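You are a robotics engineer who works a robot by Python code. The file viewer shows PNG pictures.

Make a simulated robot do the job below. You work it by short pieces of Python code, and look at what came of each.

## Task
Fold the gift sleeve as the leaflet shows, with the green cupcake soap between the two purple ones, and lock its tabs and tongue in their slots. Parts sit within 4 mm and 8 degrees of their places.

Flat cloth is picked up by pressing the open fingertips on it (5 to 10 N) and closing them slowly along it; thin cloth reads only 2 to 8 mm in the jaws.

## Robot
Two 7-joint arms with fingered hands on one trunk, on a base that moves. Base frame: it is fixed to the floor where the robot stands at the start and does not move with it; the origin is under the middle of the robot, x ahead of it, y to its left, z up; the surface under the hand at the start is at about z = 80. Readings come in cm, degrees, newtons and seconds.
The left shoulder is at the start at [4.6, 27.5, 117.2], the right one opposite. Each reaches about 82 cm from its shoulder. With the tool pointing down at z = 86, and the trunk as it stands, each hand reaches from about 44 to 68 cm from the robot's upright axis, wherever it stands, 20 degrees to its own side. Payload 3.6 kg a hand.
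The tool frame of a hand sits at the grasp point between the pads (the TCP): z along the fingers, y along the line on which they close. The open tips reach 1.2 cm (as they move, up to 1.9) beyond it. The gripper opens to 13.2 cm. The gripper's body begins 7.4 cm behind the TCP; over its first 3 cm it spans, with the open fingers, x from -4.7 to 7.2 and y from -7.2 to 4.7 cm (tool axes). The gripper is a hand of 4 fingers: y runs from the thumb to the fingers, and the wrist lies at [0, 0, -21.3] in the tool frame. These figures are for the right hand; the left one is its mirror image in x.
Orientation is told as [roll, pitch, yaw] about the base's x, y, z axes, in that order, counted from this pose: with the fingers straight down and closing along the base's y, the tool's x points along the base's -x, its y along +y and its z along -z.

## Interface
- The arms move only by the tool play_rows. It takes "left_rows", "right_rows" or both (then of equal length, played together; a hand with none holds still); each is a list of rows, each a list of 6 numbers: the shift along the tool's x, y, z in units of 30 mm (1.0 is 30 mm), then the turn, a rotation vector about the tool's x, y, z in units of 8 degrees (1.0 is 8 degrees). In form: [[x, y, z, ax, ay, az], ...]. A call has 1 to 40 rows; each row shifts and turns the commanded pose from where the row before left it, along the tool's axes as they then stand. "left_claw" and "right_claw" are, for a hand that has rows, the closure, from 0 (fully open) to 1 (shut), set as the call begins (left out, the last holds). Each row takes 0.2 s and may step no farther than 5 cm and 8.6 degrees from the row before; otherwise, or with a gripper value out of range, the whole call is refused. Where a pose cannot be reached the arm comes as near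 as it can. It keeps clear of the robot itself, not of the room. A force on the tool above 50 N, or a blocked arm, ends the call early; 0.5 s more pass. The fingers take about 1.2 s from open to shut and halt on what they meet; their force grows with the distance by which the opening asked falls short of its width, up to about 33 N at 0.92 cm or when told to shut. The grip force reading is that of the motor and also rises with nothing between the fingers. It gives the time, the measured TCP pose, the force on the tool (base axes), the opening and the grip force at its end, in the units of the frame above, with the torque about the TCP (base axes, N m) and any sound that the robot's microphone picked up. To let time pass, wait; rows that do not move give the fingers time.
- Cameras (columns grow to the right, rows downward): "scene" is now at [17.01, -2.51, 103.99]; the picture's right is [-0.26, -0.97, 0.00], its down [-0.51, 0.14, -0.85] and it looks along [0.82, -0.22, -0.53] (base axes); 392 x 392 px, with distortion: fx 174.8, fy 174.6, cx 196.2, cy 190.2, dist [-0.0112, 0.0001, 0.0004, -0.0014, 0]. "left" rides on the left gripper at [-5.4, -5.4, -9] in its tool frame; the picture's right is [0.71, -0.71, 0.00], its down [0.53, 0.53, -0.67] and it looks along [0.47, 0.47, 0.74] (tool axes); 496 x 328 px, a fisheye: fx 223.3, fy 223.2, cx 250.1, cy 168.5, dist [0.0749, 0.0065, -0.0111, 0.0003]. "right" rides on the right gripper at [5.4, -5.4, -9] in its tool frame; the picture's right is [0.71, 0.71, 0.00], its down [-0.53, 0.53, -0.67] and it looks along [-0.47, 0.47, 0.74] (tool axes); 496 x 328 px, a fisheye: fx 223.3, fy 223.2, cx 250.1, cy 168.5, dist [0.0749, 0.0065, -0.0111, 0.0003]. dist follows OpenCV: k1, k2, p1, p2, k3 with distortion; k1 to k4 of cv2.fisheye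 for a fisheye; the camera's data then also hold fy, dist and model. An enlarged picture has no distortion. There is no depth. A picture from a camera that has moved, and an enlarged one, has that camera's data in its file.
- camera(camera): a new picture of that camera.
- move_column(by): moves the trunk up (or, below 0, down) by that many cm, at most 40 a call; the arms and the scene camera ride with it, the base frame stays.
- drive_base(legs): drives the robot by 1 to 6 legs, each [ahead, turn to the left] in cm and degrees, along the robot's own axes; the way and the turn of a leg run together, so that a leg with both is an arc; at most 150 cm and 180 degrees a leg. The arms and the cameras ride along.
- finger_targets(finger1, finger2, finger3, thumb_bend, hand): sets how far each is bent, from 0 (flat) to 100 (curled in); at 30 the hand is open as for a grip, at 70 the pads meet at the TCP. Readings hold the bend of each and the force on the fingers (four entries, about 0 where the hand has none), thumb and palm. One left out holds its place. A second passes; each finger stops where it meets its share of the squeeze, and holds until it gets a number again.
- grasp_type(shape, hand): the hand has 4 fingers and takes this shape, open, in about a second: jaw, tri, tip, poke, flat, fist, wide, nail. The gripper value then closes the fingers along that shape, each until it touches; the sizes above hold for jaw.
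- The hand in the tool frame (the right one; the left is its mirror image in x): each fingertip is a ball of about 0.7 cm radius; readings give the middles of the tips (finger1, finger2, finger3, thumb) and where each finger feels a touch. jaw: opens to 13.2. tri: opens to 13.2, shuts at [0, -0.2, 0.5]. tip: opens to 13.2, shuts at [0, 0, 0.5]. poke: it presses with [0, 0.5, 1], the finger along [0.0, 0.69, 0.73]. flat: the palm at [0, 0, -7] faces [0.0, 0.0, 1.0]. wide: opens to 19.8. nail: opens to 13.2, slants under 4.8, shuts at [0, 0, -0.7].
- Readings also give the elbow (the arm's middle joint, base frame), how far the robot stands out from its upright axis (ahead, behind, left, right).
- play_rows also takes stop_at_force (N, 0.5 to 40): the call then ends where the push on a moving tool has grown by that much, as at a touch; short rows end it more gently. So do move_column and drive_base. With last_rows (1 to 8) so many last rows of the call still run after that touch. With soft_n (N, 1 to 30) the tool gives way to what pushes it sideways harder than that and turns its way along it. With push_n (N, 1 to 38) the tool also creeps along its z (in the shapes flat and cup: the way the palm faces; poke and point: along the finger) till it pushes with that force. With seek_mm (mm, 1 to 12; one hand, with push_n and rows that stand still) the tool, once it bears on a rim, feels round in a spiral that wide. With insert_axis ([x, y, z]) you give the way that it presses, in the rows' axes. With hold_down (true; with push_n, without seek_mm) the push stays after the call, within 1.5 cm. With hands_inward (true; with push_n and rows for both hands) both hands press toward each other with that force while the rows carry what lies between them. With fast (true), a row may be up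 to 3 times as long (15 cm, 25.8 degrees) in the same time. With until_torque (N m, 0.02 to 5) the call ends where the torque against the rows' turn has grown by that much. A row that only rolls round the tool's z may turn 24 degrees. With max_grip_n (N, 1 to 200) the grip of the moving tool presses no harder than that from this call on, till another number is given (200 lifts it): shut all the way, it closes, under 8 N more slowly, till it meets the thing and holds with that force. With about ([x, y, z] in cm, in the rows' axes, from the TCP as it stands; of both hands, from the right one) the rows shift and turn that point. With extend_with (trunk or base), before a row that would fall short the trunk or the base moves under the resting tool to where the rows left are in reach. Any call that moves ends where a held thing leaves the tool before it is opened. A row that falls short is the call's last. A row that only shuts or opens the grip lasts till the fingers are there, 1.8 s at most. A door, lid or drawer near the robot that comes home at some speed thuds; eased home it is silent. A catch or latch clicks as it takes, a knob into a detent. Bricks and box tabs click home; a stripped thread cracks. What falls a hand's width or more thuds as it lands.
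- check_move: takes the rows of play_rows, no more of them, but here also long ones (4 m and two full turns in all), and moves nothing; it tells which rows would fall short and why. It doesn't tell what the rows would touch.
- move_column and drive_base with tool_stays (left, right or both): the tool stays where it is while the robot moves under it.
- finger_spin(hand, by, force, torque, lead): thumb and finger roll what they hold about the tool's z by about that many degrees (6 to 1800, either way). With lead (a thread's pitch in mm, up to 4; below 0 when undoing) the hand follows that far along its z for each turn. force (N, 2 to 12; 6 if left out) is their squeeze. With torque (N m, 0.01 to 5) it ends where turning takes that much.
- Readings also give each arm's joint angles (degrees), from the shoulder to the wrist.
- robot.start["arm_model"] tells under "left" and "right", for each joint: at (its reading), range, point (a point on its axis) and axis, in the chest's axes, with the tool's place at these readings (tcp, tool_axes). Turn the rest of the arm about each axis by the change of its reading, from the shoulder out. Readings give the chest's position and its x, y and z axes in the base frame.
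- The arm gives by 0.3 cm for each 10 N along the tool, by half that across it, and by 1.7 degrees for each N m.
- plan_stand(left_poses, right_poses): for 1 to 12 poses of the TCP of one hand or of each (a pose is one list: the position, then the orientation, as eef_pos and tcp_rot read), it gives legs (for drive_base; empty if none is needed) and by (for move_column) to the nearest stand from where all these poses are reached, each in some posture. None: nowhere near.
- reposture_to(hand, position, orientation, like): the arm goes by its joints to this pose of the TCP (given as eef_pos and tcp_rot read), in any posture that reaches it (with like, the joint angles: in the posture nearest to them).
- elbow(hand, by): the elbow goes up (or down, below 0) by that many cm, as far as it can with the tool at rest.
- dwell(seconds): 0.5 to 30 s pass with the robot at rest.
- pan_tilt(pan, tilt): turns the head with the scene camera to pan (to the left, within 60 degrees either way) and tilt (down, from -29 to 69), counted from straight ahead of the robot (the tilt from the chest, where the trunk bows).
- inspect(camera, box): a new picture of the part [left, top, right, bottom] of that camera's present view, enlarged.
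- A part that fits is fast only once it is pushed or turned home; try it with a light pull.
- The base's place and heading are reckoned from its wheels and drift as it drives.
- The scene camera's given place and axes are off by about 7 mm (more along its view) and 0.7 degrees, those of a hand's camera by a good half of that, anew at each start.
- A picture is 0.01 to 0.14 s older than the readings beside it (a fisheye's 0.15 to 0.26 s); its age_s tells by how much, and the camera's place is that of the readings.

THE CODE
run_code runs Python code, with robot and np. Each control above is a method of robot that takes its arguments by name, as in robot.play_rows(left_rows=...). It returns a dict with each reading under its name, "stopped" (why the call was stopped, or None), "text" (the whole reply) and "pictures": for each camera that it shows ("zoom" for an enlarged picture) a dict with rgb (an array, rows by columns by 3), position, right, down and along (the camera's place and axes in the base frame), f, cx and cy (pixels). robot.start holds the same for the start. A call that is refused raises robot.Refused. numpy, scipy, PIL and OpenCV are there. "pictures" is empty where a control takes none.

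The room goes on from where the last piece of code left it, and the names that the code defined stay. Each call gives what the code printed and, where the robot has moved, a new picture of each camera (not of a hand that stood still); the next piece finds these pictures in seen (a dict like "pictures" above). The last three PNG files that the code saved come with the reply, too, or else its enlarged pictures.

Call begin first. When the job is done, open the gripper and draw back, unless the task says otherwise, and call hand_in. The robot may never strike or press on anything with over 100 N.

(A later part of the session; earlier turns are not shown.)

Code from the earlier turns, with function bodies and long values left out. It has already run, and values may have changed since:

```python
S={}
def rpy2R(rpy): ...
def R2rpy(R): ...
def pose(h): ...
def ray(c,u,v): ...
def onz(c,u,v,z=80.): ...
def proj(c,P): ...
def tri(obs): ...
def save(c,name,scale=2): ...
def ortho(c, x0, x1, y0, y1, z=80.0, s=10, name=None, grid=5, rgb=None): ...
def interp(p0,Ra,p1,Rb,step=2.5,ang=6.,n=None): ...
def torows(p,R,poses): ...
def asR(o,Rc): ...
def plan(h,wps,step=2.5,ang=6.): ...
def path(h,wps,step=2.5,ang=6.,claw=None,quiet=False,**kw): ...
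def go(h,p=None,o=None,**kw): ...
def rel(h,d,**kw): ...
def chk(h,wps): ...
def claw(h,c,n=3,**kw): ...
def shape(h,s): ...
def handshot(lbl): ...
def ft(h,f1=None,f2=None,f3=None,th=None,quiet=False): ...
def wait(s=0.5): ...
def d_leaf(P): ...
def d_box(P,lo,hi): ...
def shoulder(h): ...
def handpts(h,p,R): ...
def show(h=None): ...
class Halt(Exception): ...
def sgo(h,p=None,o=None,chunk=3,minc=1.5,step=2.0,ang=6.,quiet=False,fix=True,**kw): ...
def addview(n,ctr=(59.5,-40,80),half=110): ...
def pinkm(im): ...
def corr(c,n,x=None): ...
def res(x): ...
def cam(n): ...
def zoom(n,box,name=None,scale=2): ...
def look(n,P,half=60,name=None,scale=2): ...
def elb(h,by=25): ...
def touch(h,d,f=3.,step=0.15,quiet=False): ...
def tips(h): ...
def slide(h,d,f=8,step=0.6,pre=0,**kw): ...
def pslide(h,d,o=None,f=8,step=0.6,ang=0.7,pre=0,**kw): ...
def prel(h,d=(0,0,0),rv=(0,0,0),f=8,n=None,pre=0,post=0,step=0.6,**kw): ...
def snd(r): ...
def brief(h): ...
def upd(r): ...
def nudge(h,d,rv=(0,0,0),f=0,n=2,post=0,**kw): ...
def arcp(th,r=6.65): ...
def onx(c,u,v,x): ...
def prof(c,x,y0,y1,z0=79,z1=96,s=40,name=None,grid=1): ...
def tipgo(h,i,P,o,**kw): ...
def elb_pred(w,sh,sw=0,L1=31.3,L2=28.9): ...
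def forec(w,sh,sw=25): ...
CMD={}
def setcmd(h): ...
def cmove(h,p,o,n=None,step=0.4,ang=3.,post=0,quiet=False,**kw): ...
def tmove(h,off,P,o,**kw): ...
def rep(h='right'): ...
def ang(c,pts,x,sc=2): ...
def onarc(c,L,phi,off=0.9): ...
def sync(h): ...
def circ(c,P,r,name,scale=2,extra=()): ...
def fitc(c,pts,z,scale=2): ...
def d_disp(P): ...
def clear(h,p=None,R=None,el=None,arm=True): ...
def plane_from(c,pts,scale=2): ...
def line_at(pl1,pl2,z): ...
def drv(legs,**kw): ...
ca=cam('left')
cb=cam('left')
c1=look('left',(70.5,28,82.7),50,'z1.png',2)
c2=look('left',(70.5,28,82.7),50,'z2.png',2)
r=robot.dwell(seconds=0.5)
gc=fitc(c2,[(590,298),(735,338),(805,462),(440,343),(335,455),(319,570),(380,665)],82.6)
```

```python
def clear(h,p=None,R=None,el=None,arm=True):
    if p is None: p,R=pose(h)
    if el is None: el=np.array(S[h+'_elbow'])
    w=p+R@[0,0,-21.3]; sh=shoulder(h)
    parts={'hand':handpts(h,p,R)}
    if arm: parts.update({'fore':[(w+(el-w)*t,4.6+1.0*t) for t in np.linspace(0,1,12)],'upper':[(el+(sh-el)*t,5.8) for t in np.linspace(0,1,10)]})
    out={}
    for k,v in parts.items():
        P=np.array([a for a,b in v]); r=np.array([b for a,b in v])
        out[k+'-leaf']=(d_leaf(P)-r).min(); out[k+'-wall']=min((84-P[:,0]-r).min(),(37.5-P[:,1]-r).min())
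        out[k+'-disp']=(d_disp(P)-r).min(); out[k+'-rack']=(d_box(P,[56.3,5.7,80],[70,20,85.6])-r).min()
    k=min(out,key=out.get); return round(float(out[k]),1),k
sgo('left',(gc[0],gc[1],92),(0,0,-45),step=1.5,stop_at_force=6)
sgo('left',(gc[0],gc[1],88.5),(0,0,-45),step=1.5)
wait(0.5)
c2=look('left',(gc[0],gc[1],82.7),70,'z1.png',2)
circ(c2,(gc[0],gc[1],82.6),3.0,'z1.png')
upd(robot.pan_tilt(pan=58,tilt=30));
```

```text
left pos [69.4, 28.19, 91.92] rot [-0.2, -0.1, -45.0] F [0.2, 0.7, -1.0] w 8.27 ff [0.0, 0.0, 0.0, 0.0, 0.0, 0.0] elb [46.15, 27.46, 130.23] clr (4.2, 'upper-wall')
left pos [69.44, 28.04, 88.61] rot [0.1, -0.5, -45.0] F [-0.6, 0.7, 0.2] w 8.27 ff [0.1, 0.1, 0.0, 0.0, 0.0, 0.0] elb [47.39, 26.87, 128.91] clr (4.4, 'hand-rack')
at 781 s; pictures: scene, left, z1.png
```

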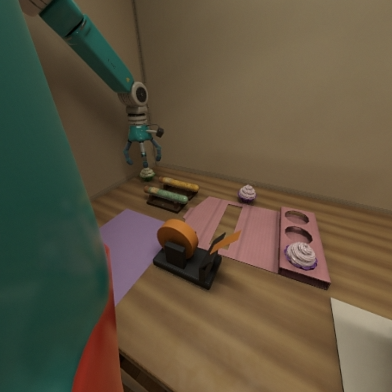

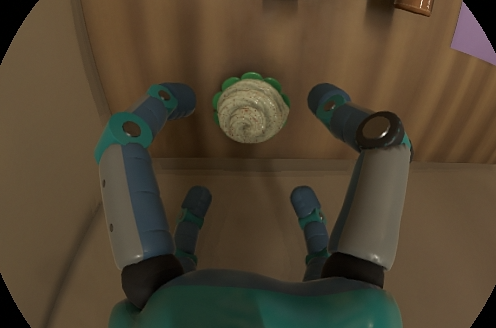

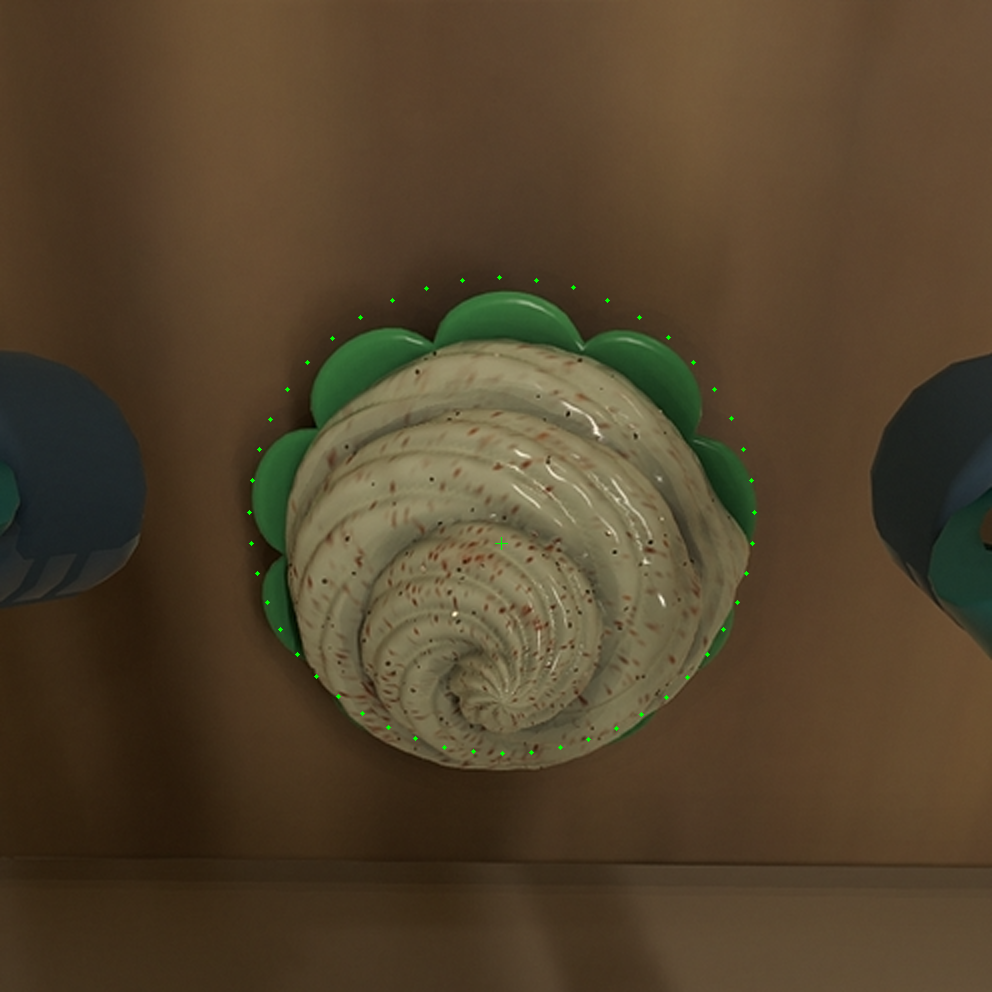

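```python
upd(robot.pan_tilt(pan=40,tilt=42))
gc=gc+np.array([0,0.12])
def down_to(h,P,o,f=4):
    p,R=pose(h)
    r=upd(robot.play_rows(**{h+'_rows':torows(p,R,interp(p,R,np.array(P,float),rpy2R(o),step=0.5))+[[0]*6]*2},stop_at_force=f)); snd(r); show(h)
    if r['stopped']: raise Halt(r['stopped'])
    p,R=pose(h)
    if np.linalg.norm(p-P)>0.1:
        r=upd(robot.play_rows(**{h+'_rows':torows(p,R,[(np.array(P,float),rpy2R(o))])+[[0]*6]*2})); snd(r); show(h)
down_to('left',(gc[0],gc[1],82.85),(0,0,-45)); print(tips('left'))
c2=look('left',(gc[0],gc[1],82.7),90,'z1.png',2)
circ(c2,(gc[0],gc[1],82.6),3.0,'z1.png')
```

```text
left pos [69.4, 27.96, 82.74] rot [0.1, -0.4, -45.0] F [0.0, 0.1, -0.5] w 8.27 ff [0.0, 0.0, 0.1, 0.1, 0.0, 0.1] elb [49.27, 25.29, 124.97] clr (3.4, 'hand-rack')
left pos [69.46, 28.25, 82.66] rot [0.0, 0.4, -44.9] F [-0.9, 0.3, 0.4] w 8.27 ff [0.0, 0.0, 0.0, 0.1, 0.0, 0.0] elb [49.53, 25.15, 124.85] clr (3.7, 'hand-rack')
[[72.84 25.01 82.11]
 [72.76 31.55 82.05]
 [66.12 31.58 82.26]
 [66.11 24.81 82.16]]
at 786 s; pictures: scene, left, z1.png
```

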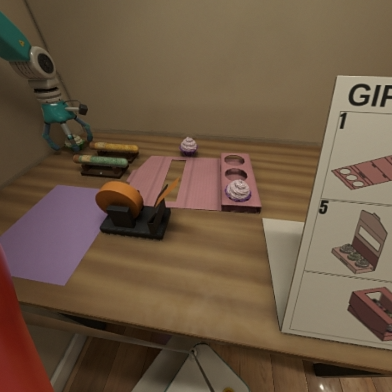

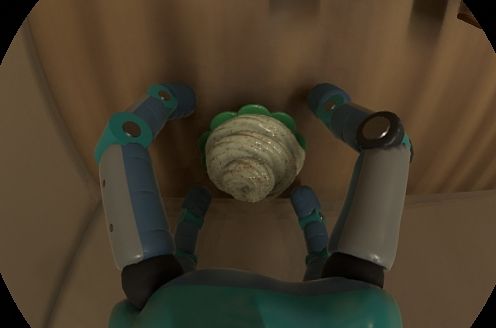

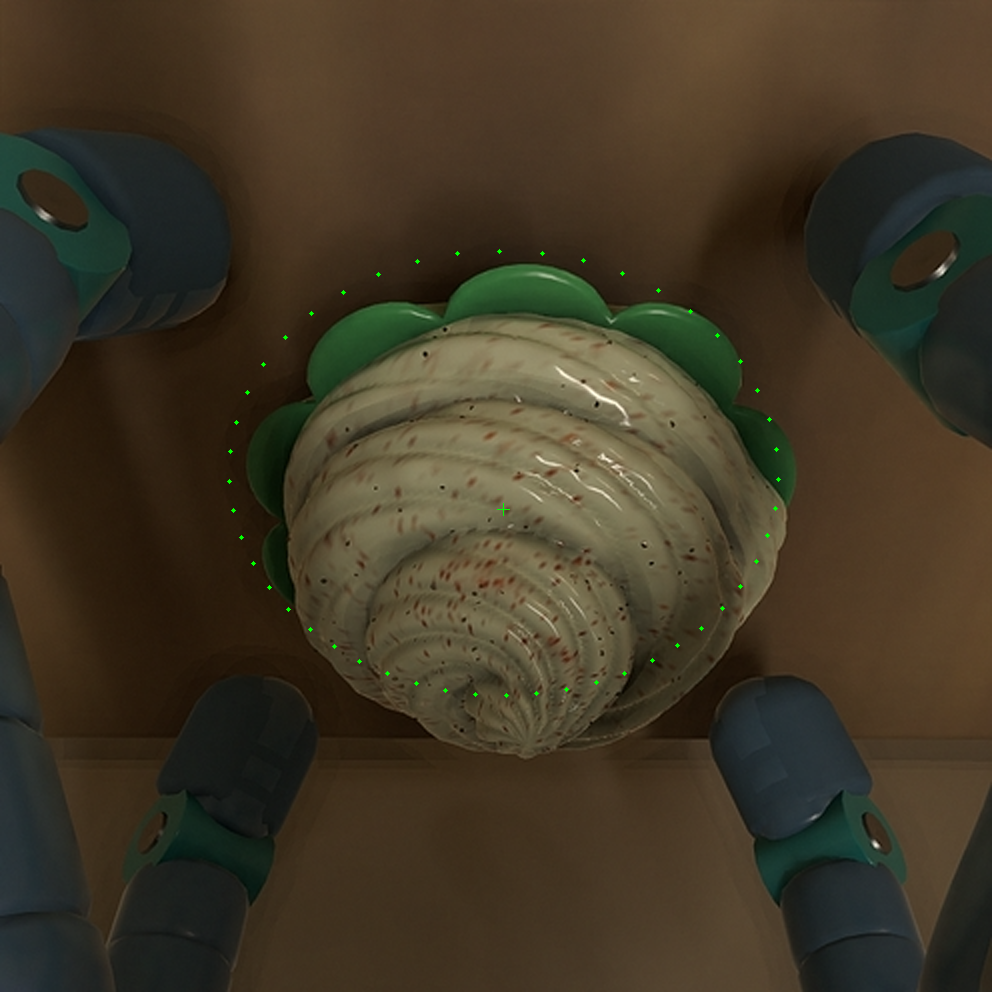

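```python
r=claw('left',1.0,n=8,max_grip_n=4); brief('left'); print(S['left_fingertips'])
setcmd('left'); p=CMD['left'][0]
cmove('left',p+[0,0,2],(0,0,-45),step=0.3,post=4)
print(S['left_mean force'],S['left_grip_width'],S['left_fingertips'])
look('left',(gc[0],gc[1],84.4),90,'z1.png',2);
```

```text
left pos [69.46, 28.26, 82.63] rot [0.0, 0.4, -44.9] F [0.3, 0.0, 0.4] w 5.13 ff [4.0, 3.2, 2.2, 0.0, 3.9, 0.0] elb [49.53, 25.15, 124.85] clr (4.1, 'hand-rack')
l p [69.46, 28.26, 82.63] F [0.3, 0.0, 0.4] ff [4.0, 3.2, 2.2, 0.0, 3.9, 0.0] touch [[-2.93, -0.2, 0.27], [-0.06, 2.6, 0.27], [2.59, -0.13, 0.26], [-0.07, -2.92, -0.03]] | other F [0.3, -0.2, 0.1]
[[-3.37, 0.04, 0.49], [0.04, 3.1, 0.46], [2.95, 0.01, 0.5], [-0.1, -3.18, 0.51]]
l p [69.43, 28.35, 84.8] F [-0.1, -0.2, -0.6] ff [3.8, 2.7, 1.7, 0.1, 3.3, 0.0] touch [[-2.9, -0.08, 0.24], [-0.14, 2.67, 0.35], [2.5, 0.06, 0.23], [-0.17, -2.89, -0.11]] | other F [-0.2, 0.8, -0.5]
[0.05, 0.11, -0.65] 4.99 [[-3.32, 0.05, 0.51], [0.04, 3.1, 0.46], [2.95, 0.01, 0.5], [0.01, -3.03, 0.49]]
at 791 s; pictures: scene, left, z1.png
```

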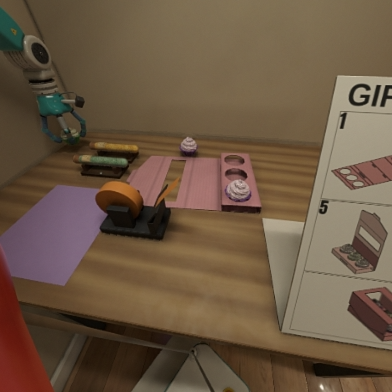

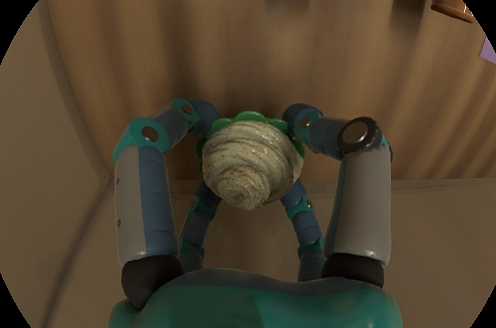

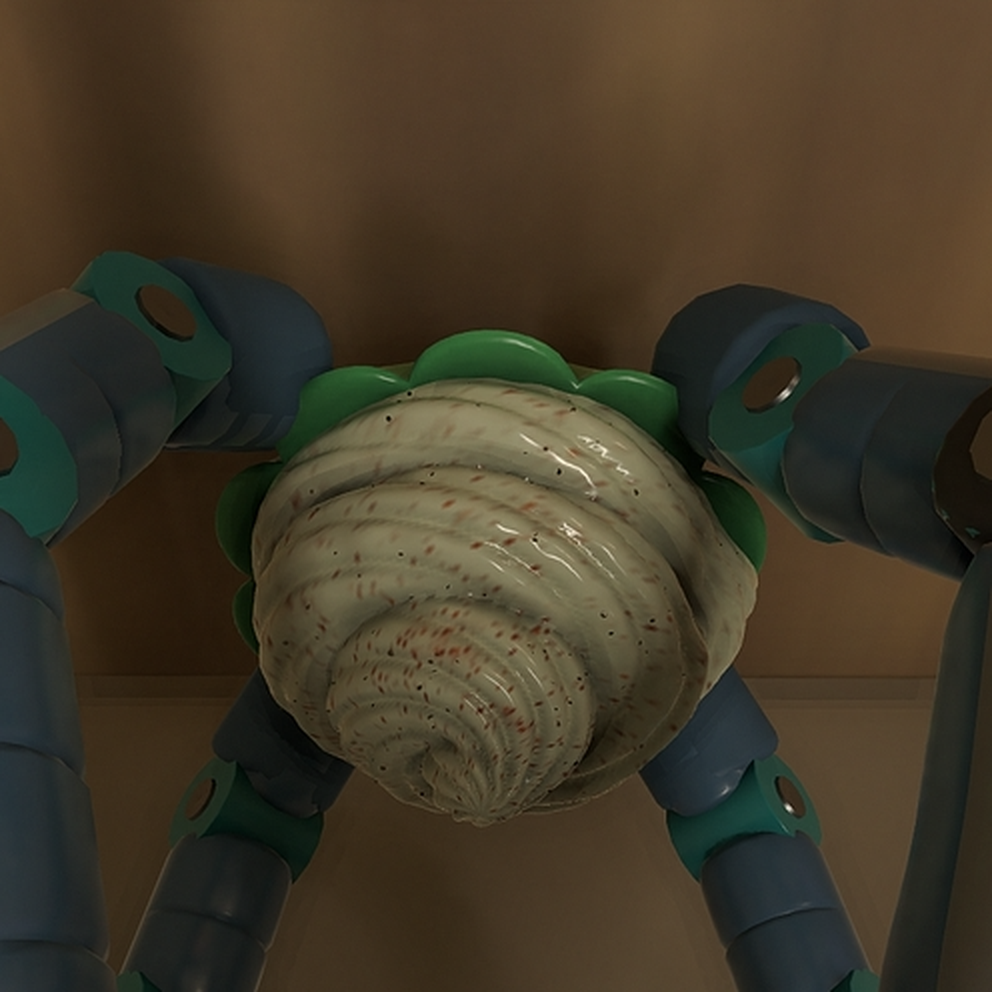

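```python
sgo('left',(70,27,93),(0,0,-45),step=1.5); brief('left')
sgo('left',(72,15,94),(0,0,-45),step=1.5); brief('left')
sgo('left',(68,-5,94),(0,0,-45),step=1.5); brief('left')
sgo('left',(59.1,-24.65,92),(0,0,-45),step=1.5); brief('left')
upd(robot.pan_tilt(pan=25,tilt=45))
c3=look('left',(58,-24.65,82.3),80,'z1.png',2)
circ(c3,(59.1,-24.65,82.3),2.95,'z1.png',extra=[((52.2,-24.95,82.8),2.95,(255,255,0)),((65.95,-24.35,82.3),2.95,(255,255,0))])
```

```text
left pos [69.92, 27.01, 93.01] rot [0.0, -0.1, -45.0] F [0.3, -0.8, -2.2] w 4.9 ff [3.3, 2.9, 1.6, 0.1, 3.1, 0.0] elb [45.78, 27.73, 130.39] clr (4.0, 'upper-wall')
l p [69.92, 27.01, 93.01] F [0.3, -0.8, -2.2] ff [3.3, 2.9, 1.6, 0.1, 3.1, 0.0] touch [[-2.78, -0.05, 0.34], [-0.13, 2.64, 0.27], [2.48, -0.05, 0.24], [-0.04, -2.85, -0.13]] | other F [0.2, -0.5, -0.1]
left pos [72.02, 15.06, 94.0] rot [0.0, -0.1, -45.1] F [-0.5, 0.1, -1.4] w 4.86 ff [3.1, 3.1, 1.6, 0.0, 2.8, 0.0] elb [49.17, 24.29, 130.82] clr (7.1, 'hand-rack')
l p [72.02, 15.06, 94.0] F [-0.5, 0.1, -1.4] ff [3.1, 3.1, 1.6, 0.0, 2.8, 0.0] touch [[-2.83, -0.11, 0.14], [-0.08, 2.65, 0.28], [2.58, 0.0, 0.28], [-0.06, -2.92, -0.31]] | other F [0.5, -0.1, -0.2]
left pos [68.02, -4.81, 93.92] rot [-0.4, 0.3, -45.2] F [0.2, -0.9, -0.6] w 4.78 ff [2.3, 2.6, 1.5, 0.1, 2.5, 0.0] elb [53.92, 14.71, 131.47] clr (10.7, 'hand-rack')
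l p [68.02, -4.81, 93.92] F [0.2, -0.9, -0.6] ff [2.3, 2.6, 1.5, 0.1, 2.5, 0.0] touch [[-2.66, -0.09, 0.21], [-0.07, 2.49, 0.23], [2.47, -0.15, 0.26], [-0.08, -2.76, -0.28]] | other F [0.0, 0.1, 0.6]
left pos [58.89, -24.66, 92.01] rot [0.1, 0.0, -45.1] F [-1.1, 1.0, -0.5] w 4.81 ff [2.0, 2.7, 1.2, 0.1, 2.5, 0.0] elb [55.65, -1.05, 129.98] clr (11.4, 'hand-leaf')
l p [58.89, -24.66, 92.01] F [-1.1, 1.0, -0.5] ff [2.0, 2.7, 1.2, 0.1, 2.5, 0.0] touch [[-2.54, -0.14, 0.2], [-0.03, 2.51, 0.17], [2.41, -0.1, 0.23], [-0.07, -2.95, -0.49]] | other F [0.1, 0.6, 0.2]
at 811 s; pictures: scene, left, z1.png
```

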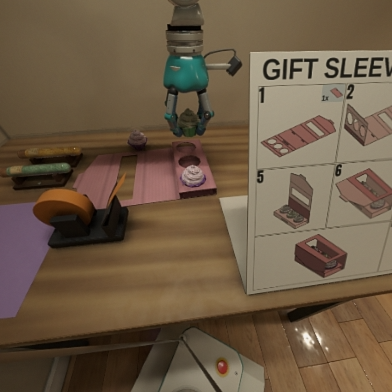

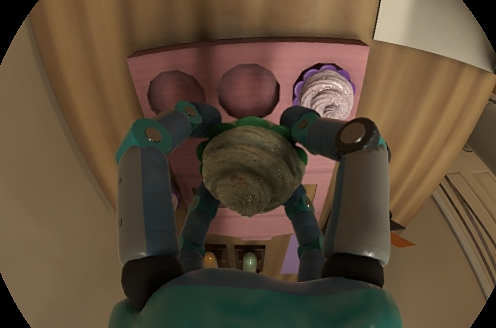

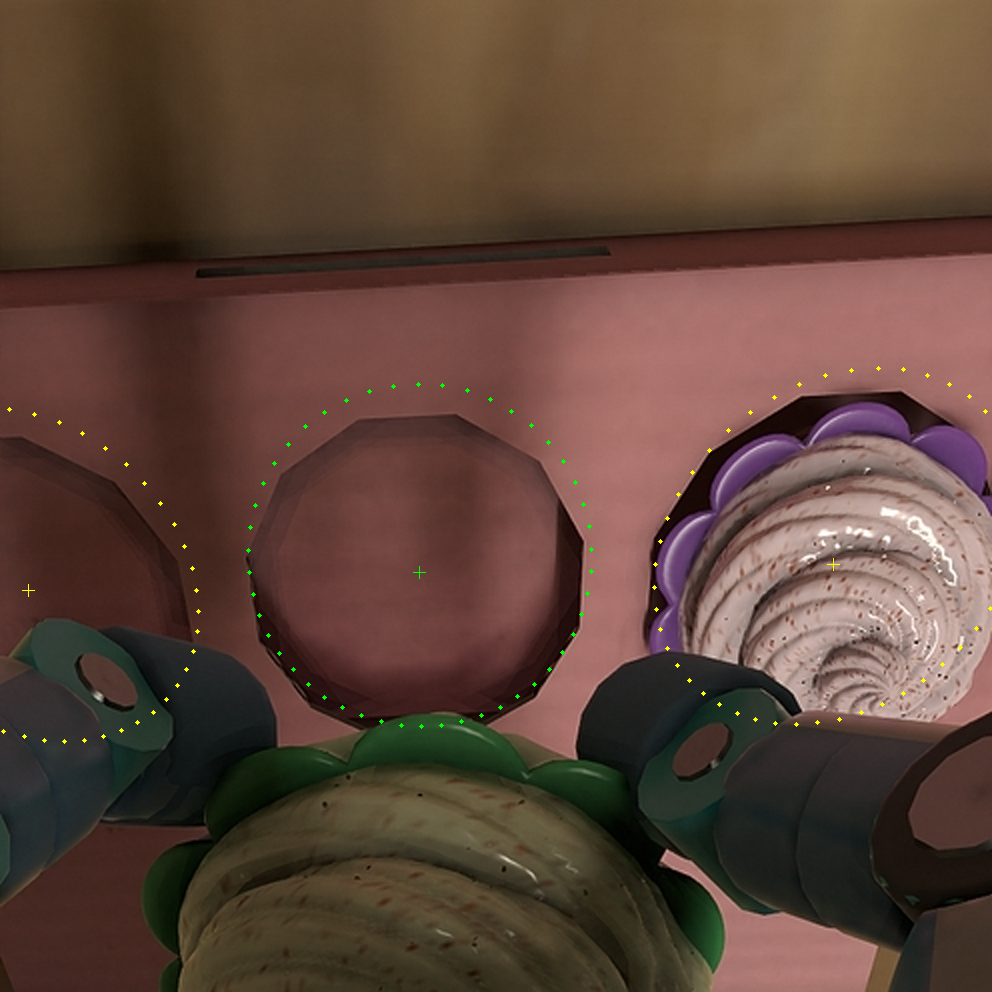

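```python
h2=fitc(c3,[(357,420),(457,414),(540,460),(584,541),(580,630),(536,701),(297,712),(259,643),(247,556),(281,475)],82.3)
down_to('left',(h2[0],h2[1],86.3),(0,0,-45))
c4=look('scene',(59.2,-24.4,84),24,'z1.png',2)
circ(c4,(h2[0],h2[1],82.3),2.95,'z1.png')
c5=look('left',(59.2,-24.4,83),90,'z2.png',2)
circ(c5,(h2[0],h2[1],82.3),2.95,'z2.png')
brief('left')
```

```text
centre [ 59.17 -24.19] r 3.02 res [ 0.01  0.03  0.04  0.01 -0.03 -0.04  0.13 -0.07 -0.05 -0.02]
left pos [59.18, -24.17, 86.25] rot [0.1, 0.0, -45.1] F [-0.1, -0.5, -1.1] w 4.81 ff [2.1, 2.7, 1.1, 0.0, 2.6, 0.0] elb [55.98, -1.87, 126.04] clr (11.8, 'fore-leaf')
l p [59.18, -24.17, 86.25] F [-0.1, -0.5, -1.1] ff [2.1, 2.7, 1.1, 0.0, 2.6, 0.0] touch [[-2.67, -0.09, 0.17], [-0.06, 2.51, 0.23], [2.44, -0.07, 0.19], [-0.04, -2.94, -0.47]] | other F [-0.3, -1.3, 0.0]
at 814 s; pictures: scene, left, z1.png, z2.png
```

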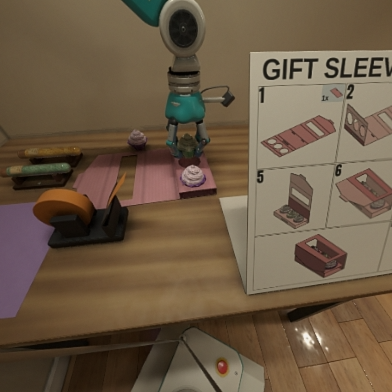

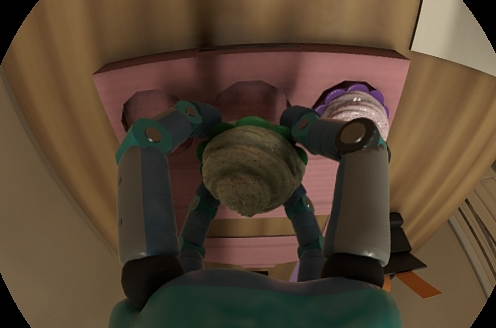

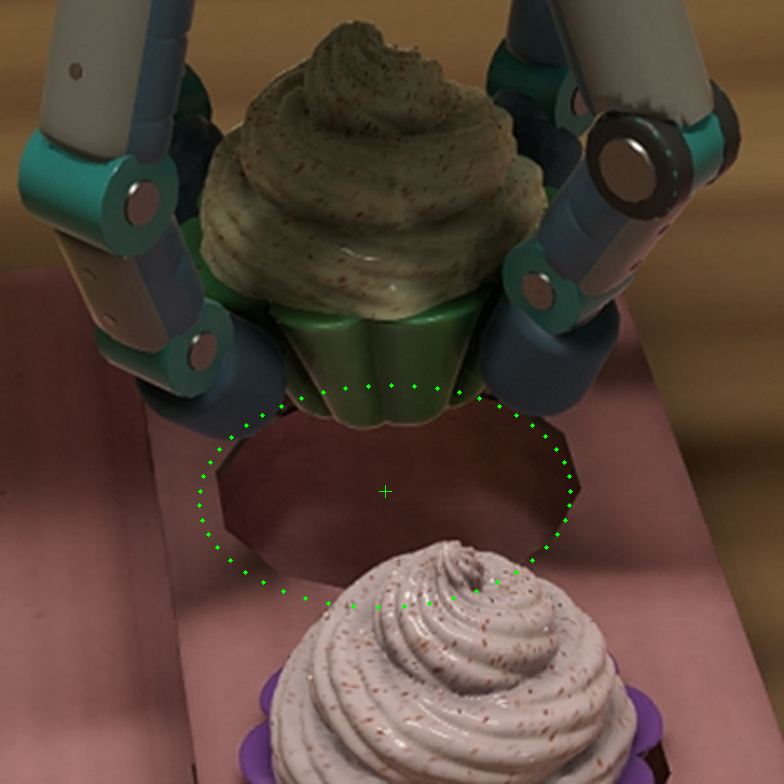

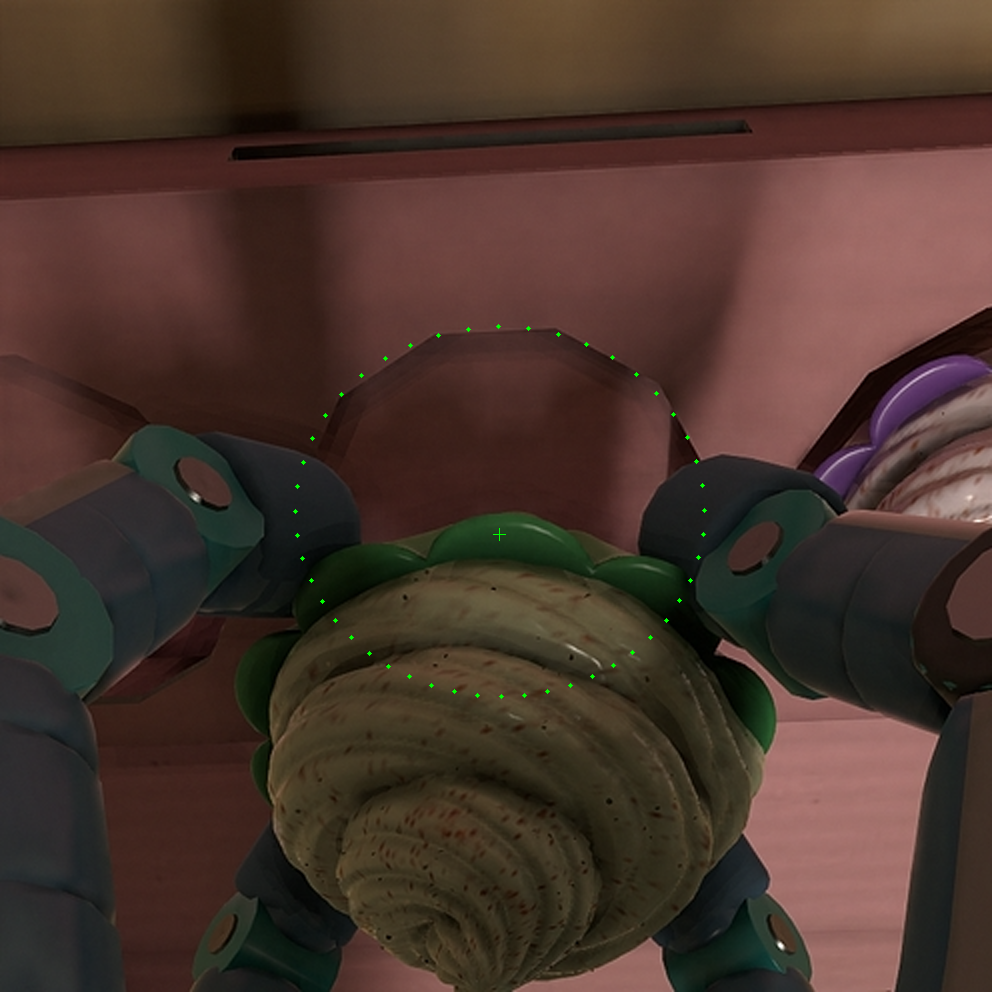

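```python
down_to('left',(59.2,-24.32,84.6),(0,0,-45))
r=touch('left',(0,0,-1.2),f=2.0,step=0.1); brief('left'); print(tips('left'))
look('scene',(59.2,-24.4,84),24,'z3.png',2)
for c in (0.61,0.575,0.54,0.47):
    claw('left',c,n=2)
sgo('left',(59.2,-24.3,92),(0,0,-45),step=1.0); wait(0.5)
c3=look('left',(58,-24.65,82.3),80,'z1.png',2)
circ(c3,(h2[0],h2[1],82.8),3.0,'z1.png',extra=[((h2[0]-6.87,h2[1]-0.3,82.8),3.0,(255,255,0)),((h2[0]+6.87,h2[1]+0.3,82.3),3.0,(255,255,0))])
c4=look('scene',(59.2,-24.4,84),24,'z2.png',2)
```

```text
left pos [59.22, -24.25, 84.78] rot [-0.2, -0.2, -44.6] F [-0.5, -0.5, -0.3] w 4.71 ff [2.2, 2.0, 1.3, 0.1, 2.3, 0.1] elb [55.88, -2.39, 125.59] clr (11.9, 'hand-leaf')
left pos [59.09, -24.39, 84.59] rot [0.1, 0.1, -45.0] F [0.0, 0.8, -0.7] w 4.71 ff [2.1, 2.0, 1.4, 0.0, 2.3, 0.0] elb [55.74, -3.12, 125.37] clr (11.7, 'hand-leaf')
left pos [59.0, -24.37, 83.52] rot [0.0, 0.1, -45.0] F [-0.6, 0.4, 0.2] w 4.74 ff [2.4, 2.7, 1.7, 0.0, 2.9, 0.0] elb [55.83, -3.18, 124.03] clr (11.7, 'hand-leaf')
STOPPED stopped in row 12 (left hand): the force on the tool changed by as much as was asked; the commanded pose now lies on the row's line, as far along as the tool got
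l p [59.0, -24.37, 83.52] F [-0.6, 0.4, 0.2] ff [2.4, 2.7, 1.7, 0.0, 2.9, 0.0] touch [[-2.78, -0.07, 0.32], [-0.12, 2.52, 0.19], [2.44, -0.1, 0.24], [-0.13, -2.77, -0.36]] | other F [0.1, 0.3, 0.4]
[[ 61.18 -26.51  82.93]
 [ 61.03 -22.33  83.  ]
 [ 56.95 -22.36  83.05]
 [ 56.89 -26.56  82.98]]
left pos [59.02, -24.38, 83.52] rot [0.0, 0.1, -45.1] F [-0.7, 0.4, 2.3] w 5.11 ff [1.4, 0.9, 0.7, 0.0, 0.9, 0.0] elb [55.83, -3.18, 124.03] clr (11.7, 'hand-leaf')
left pos [59.23, -24.46, 83.47] rot [0.0, 0.2, -45.1] F [-0.6, -0.3, 2.4] w 5.77 ff [0.7, 0.4, 0.4, 0.0, 0.7, 0.0] elb [55.83, -3.18, 124.03] clr (11.9, 'hand-leaf')
left pos [59.25, -24.5, 83.49] rot [0.0, 0.0, -45.0] F [0.3, -0.6, 1.6] w 6.01 ff [1.5, 0.0, 0.1, 0.0, 0.5, 0.0] elb [55.91, -3.0, 124.39] clr (11.9, 'hand-leaf')
left pos [59.19, -24.44, 83.48] rot [0.0, 0.1, -45.0] F [-0.2, 1.2, 2.3] w 6.85 ff [2.8, 0.0, 0.0, 0.1, 0.1, 0.1] elb [55.95, -3.07, 124.19] clr (11.9, 'hand-leaf')
left pos [59.25, -24.2, 91.9] rot [-0.2, -0.2, -45.0] F [0.3, 0.8, 0.5] w 6.96 ff [0.0, 0.0, 0.1, 0.0, 0.1, 0.0] elb [56.04, -0.51, 130.06] clr (11.9, 'hand-leaf')
at 827 s; pictures: scene, left, z3.png, z1.png, z2.png
```

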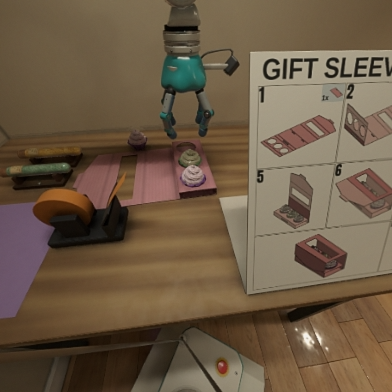

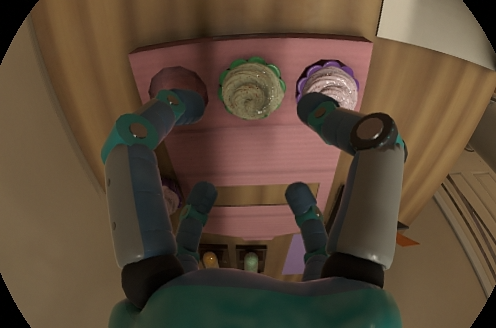

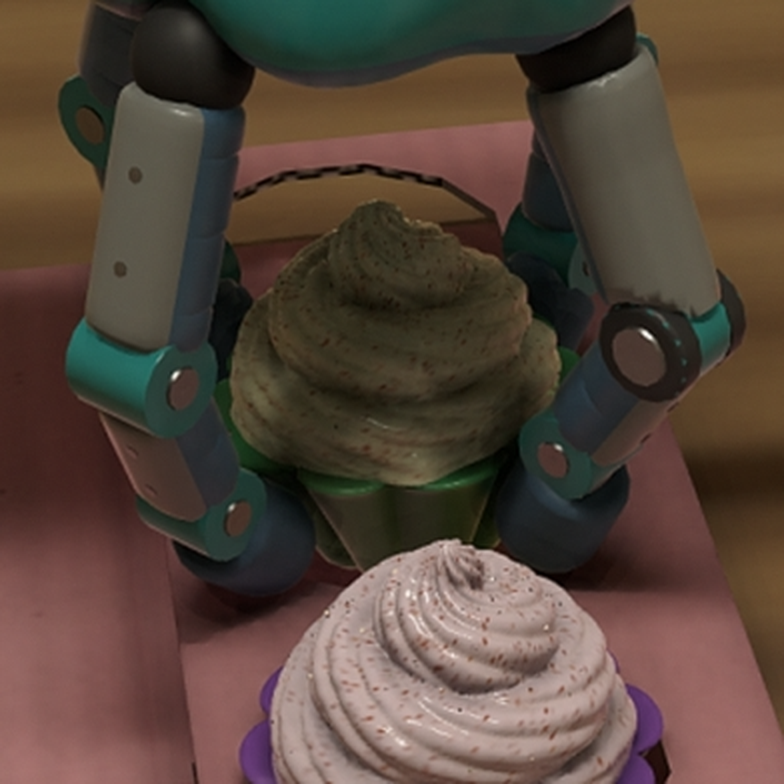

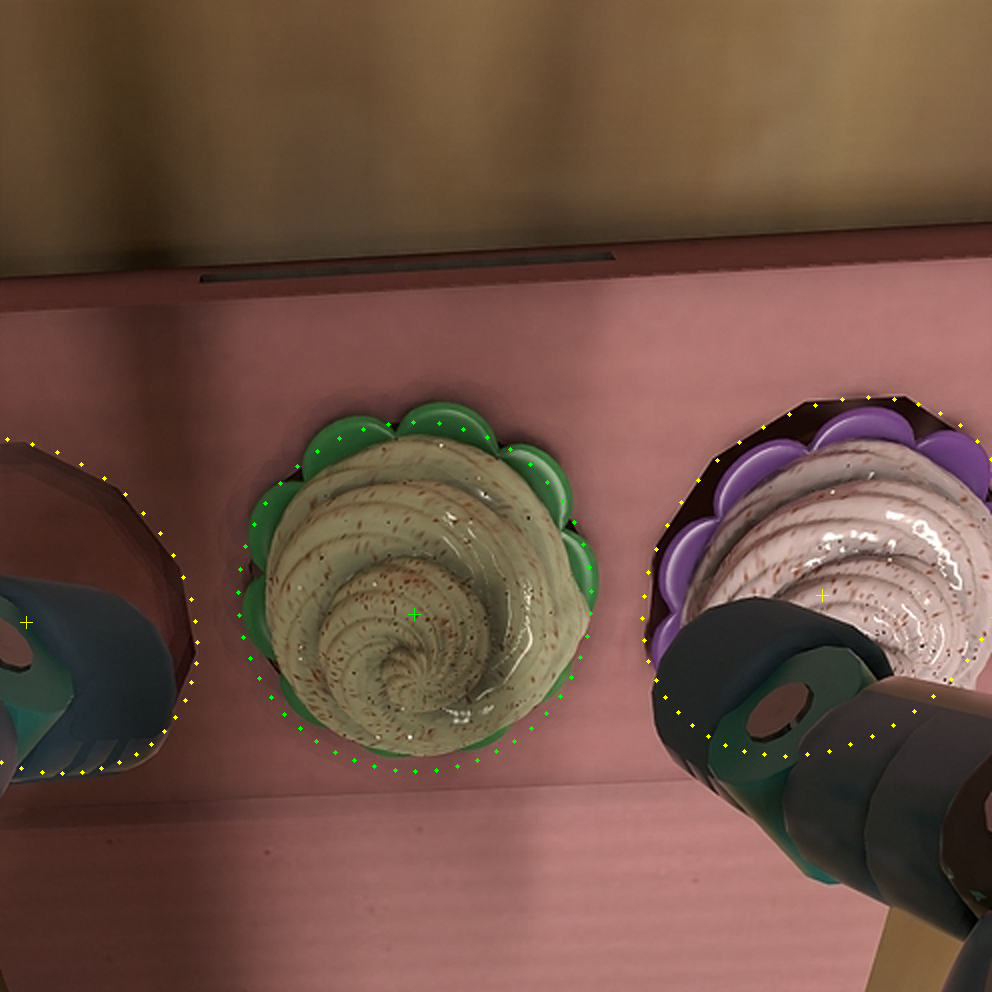

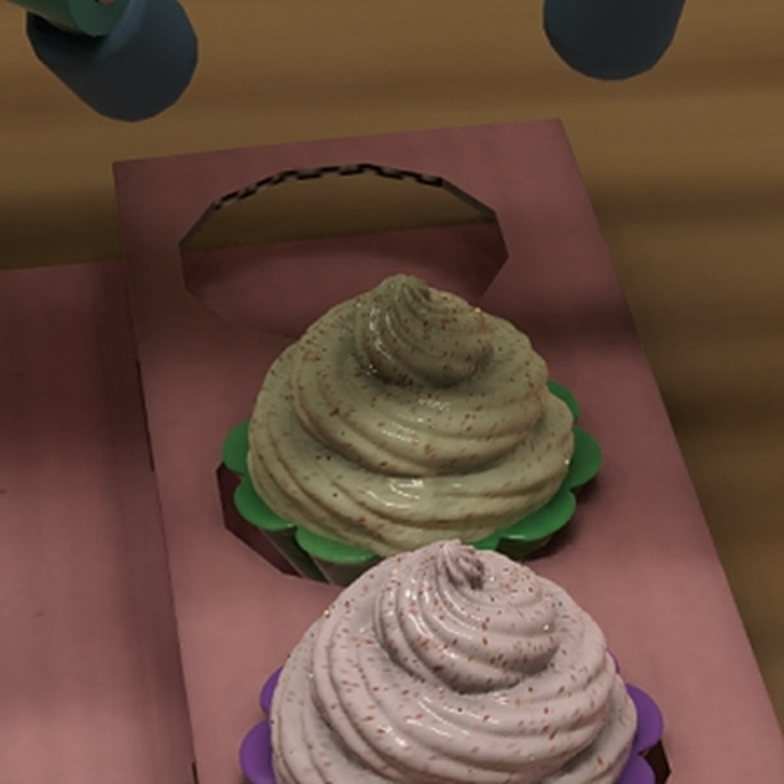

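```python
claw('left',0.38)
sgo('left',(71.3,-10.2,94),(0,0,-45),step=1.5); wait(0.5)
c1=look('left',(71.3,-10.2,82.7),60,'z1.png',2)
circ(c1,(71.3,-10.2,82.6),3.0,'z1.png')
```

```text
left pos [59.24, -24.19, 91.88] rot [0.0, -0.2, -45.1] F [0.2, 0.1, -0.6] w 8.07 ff [0.1, 0.0, 0.1, 0.1, 0.0, 0.1] elb [56.04, -0.51, 130.06] clr (11.9, 'hand-leaf')
left pos [71.31, -10.31, 94.02] rot [0.3, 0.2, -45.1] F [-0.3, -0.1, -0.5] w 8.08 ff [0.1, 0.1, 0.0, 0.0, 0.0, 0.0] elb [55.79, 9.58, 129.79] clr (8.1, 'hand-wall')
at 833 s; pictures: scene, left, z1.png
```

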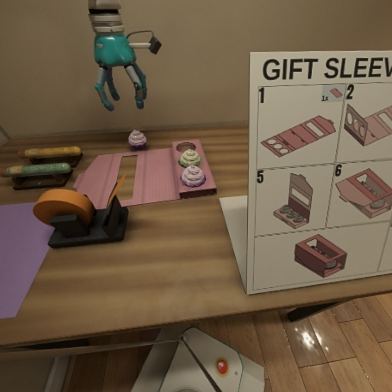

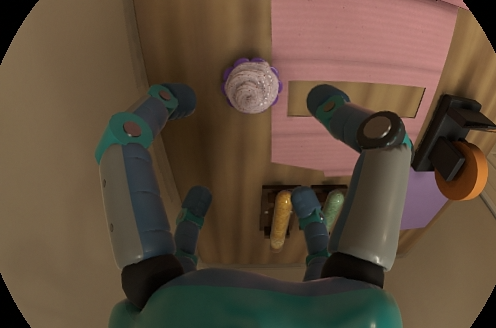

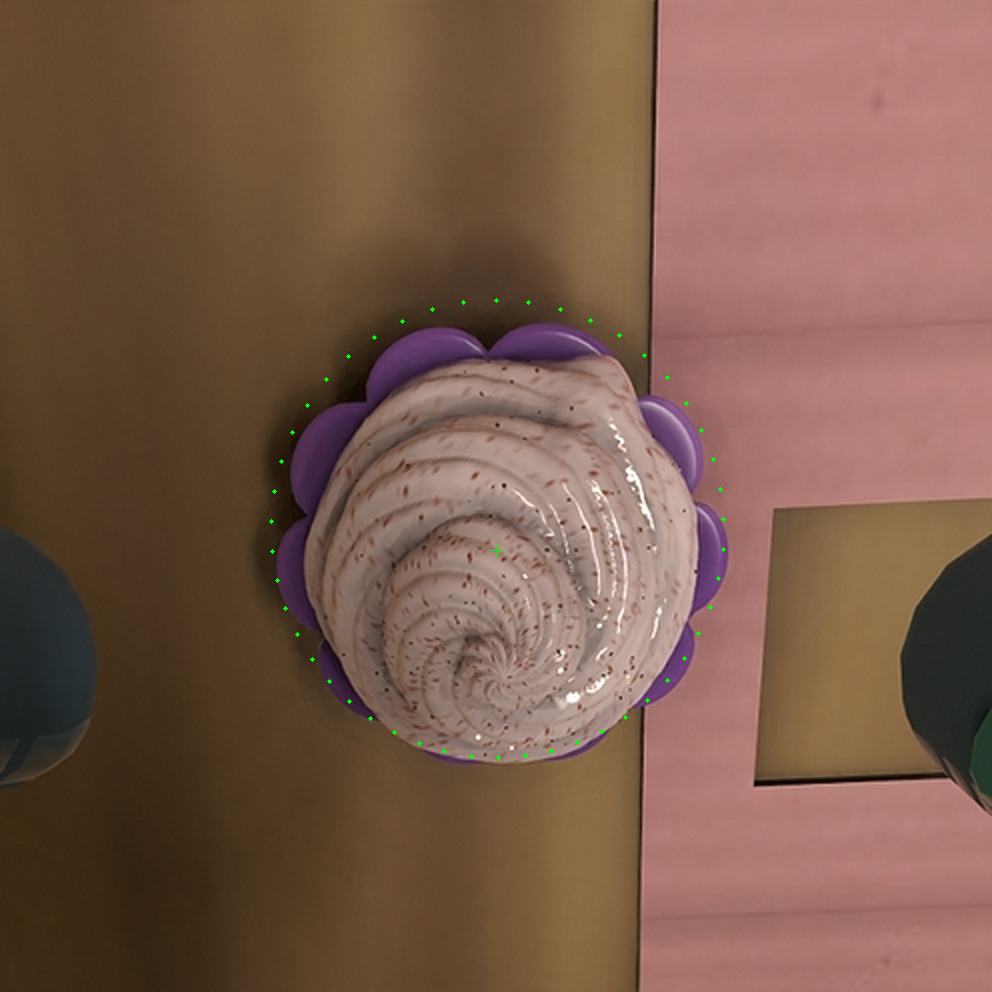

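```python
pf=fitc(c1,[(420,330),(565,325),(690,420),(727,560),(680,678),(575,753),(450,762),(335,688),(278,570),(300,435)],82.6)
sgo('left',(pf[0],pf[1],88.3),(0,0,-45),step=1.5); wait(0.5)
c1=look('left',(pf[0],pf[1],82.7),70,'z2.png',2)
circ(c1,(pf[0],pf[1],82.6),3.0,'z2.png')
```

```text
centre [ 71.25 -10.05] r 2.99 res [-0.   -0.02 -0.02  0.02  0.01 -0.01  0.02 -0.04  0.01  0.03]
left pos [71.3, -10.11, 88.42] rot [0.0, 0.0, -45.1] F [-0.1, 0.3, -0.4] w 8.08 ff [0.0, 0.1, 0.0, 0.1, 0.0, 0.1] elb [56.45, 8.68, 126.65] clr (8.1, 'hand-wall')
at 836 s; pictures: scene, left, z2.png
```

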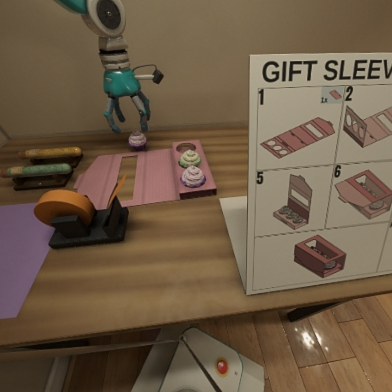

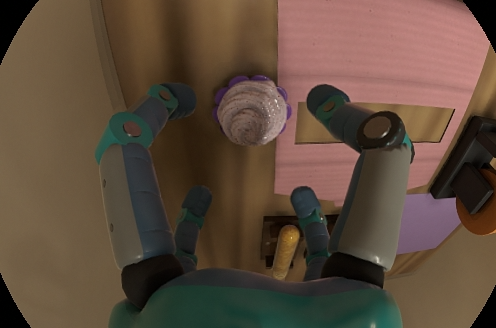

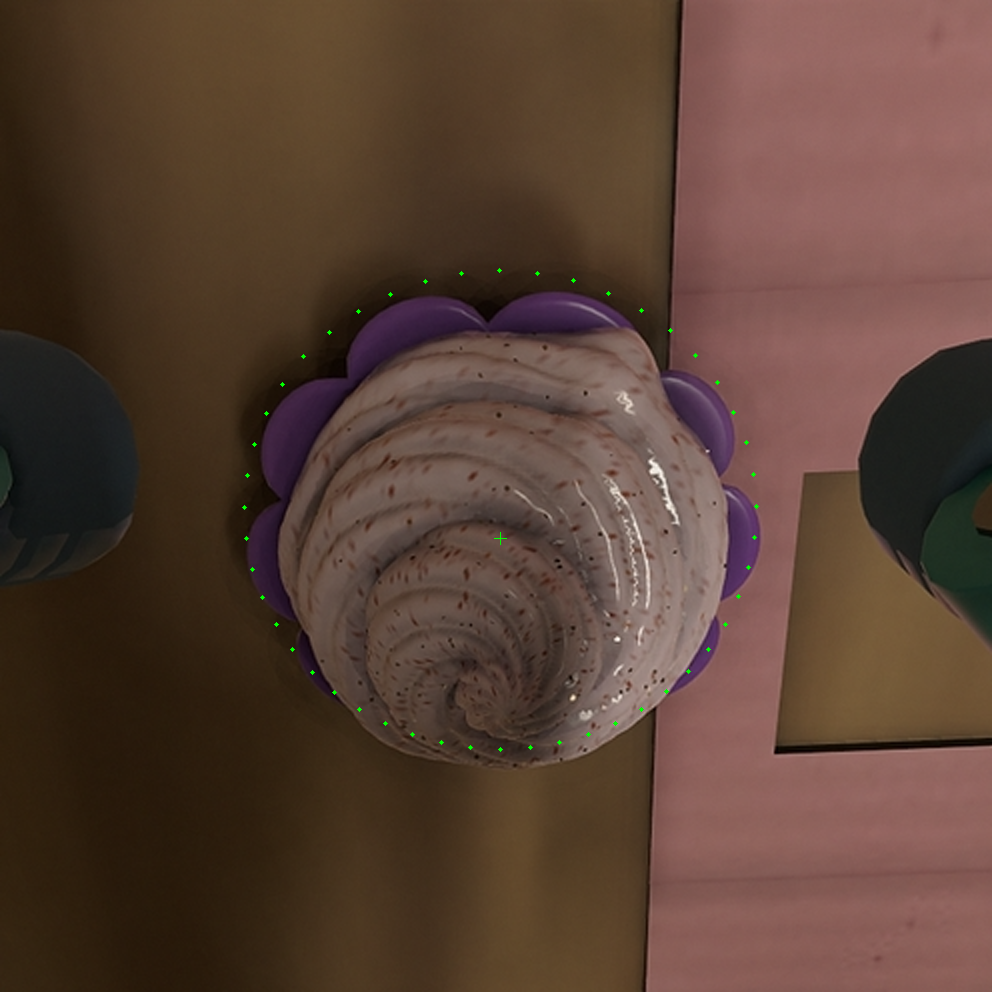

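```python
down_to('left',(pf[0]-0.03,pf[1]+0.1,82.85),(0,0,-45)); print(tips('left'))
look('left',(pf[0],pf[1],82.7),90,'z2.png',2)
r=claw('left',1.0,n=8,max_grip_n=4); brief('left'); print(S['left_fingertips'])
setcmd('left'); p=CMD['left'][0]
cmove('left',p+[0,0,2],(0,0,-45),step=0.3,post=4)
print(S['left_mean force'],S['left_grip_width'],S['left_fingertips'])
look('left',(pf[0],pf[1],84.4),90,'z1.png',2);
```

```text
left pos [71.24, -9.82, 82.75] rot [-0.1, 0.1, -44.5] F [0.2, 0.1, 0.4] w 8.08 ff [0.1, 0.0, 0.0, 0.0, 0.1, 0.0] elb [56.62, 7.57, 122.63] clr (8.1, 'hand-wall')
left pos [71.28, -10.03, 82.9] rot [0.3, -0.2, -45.0] F [-0.5, 0.4, 0.9] w 8.08 ff [0.0, 0.0, 0.0, 0.1, 0.0, 0.0] elb [56.45, 7.13, 123.2] clr (8.2, 'hand-wall')
[[ 74.61 -13.32  82.36]
 [ 74.66  -6.73  82.46]
 [ 68.03  -6.71  82.34]
 [ 67.97 -13.36  82.35]]
left pos [71.28, -10.03, 82.86] rot [0.3, -0.2, -45.0] F [0.9, 0.4, 1.0] w 5.22 ff [2.8, 3.2, 2.7, 0.1, 3.1, 0.0] elb [56.58, 7.0, 122.87] clr (8.2, 'hand-wall')
l p [71.28, -10.03, 82.86] F [0.9, 0.4, 1.0] ff [2.8, 3.2, 2.7, 0.1, 3.1, 0.0] touch [[-2.75, 0.01, 0.25], [-0.01, 2.77, 0.31], [2.79, 0.01, 0.25], [-0.02, -2.84, 0.24]] | other F [0.0, 0.2, 0.1]
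[[-3.18, -0.02, 0.43], [-0.01, 3.31, 0.51], [3.26, -0.01, 0.5], [0.04, -3.25, 0.59]]
l p [71.23, -10.17, 84.8] F [-0.1, -0.4, -1.1] ff [2.7, 3.2, 2.7, 0.0, 3.1, 0.0] touch [[-2.84, -0.01, 0.32], [0.01, 2.78, 0.32], [2.83, 0.02, 0.31], [0.01, -2.86, 0.2]] | other F [0.2, -0.4, 0.3]
[-0.03, -0.16, -0.61] 5.22 [[-3.18, -0.02, 0.43], [-0.01, 3.31, 0.51], [3.26, -0.01, 0.5], [0.04, -3.25, 0.59]]
at 845 s; pictures: scene, left, z2.png, z1.png
```

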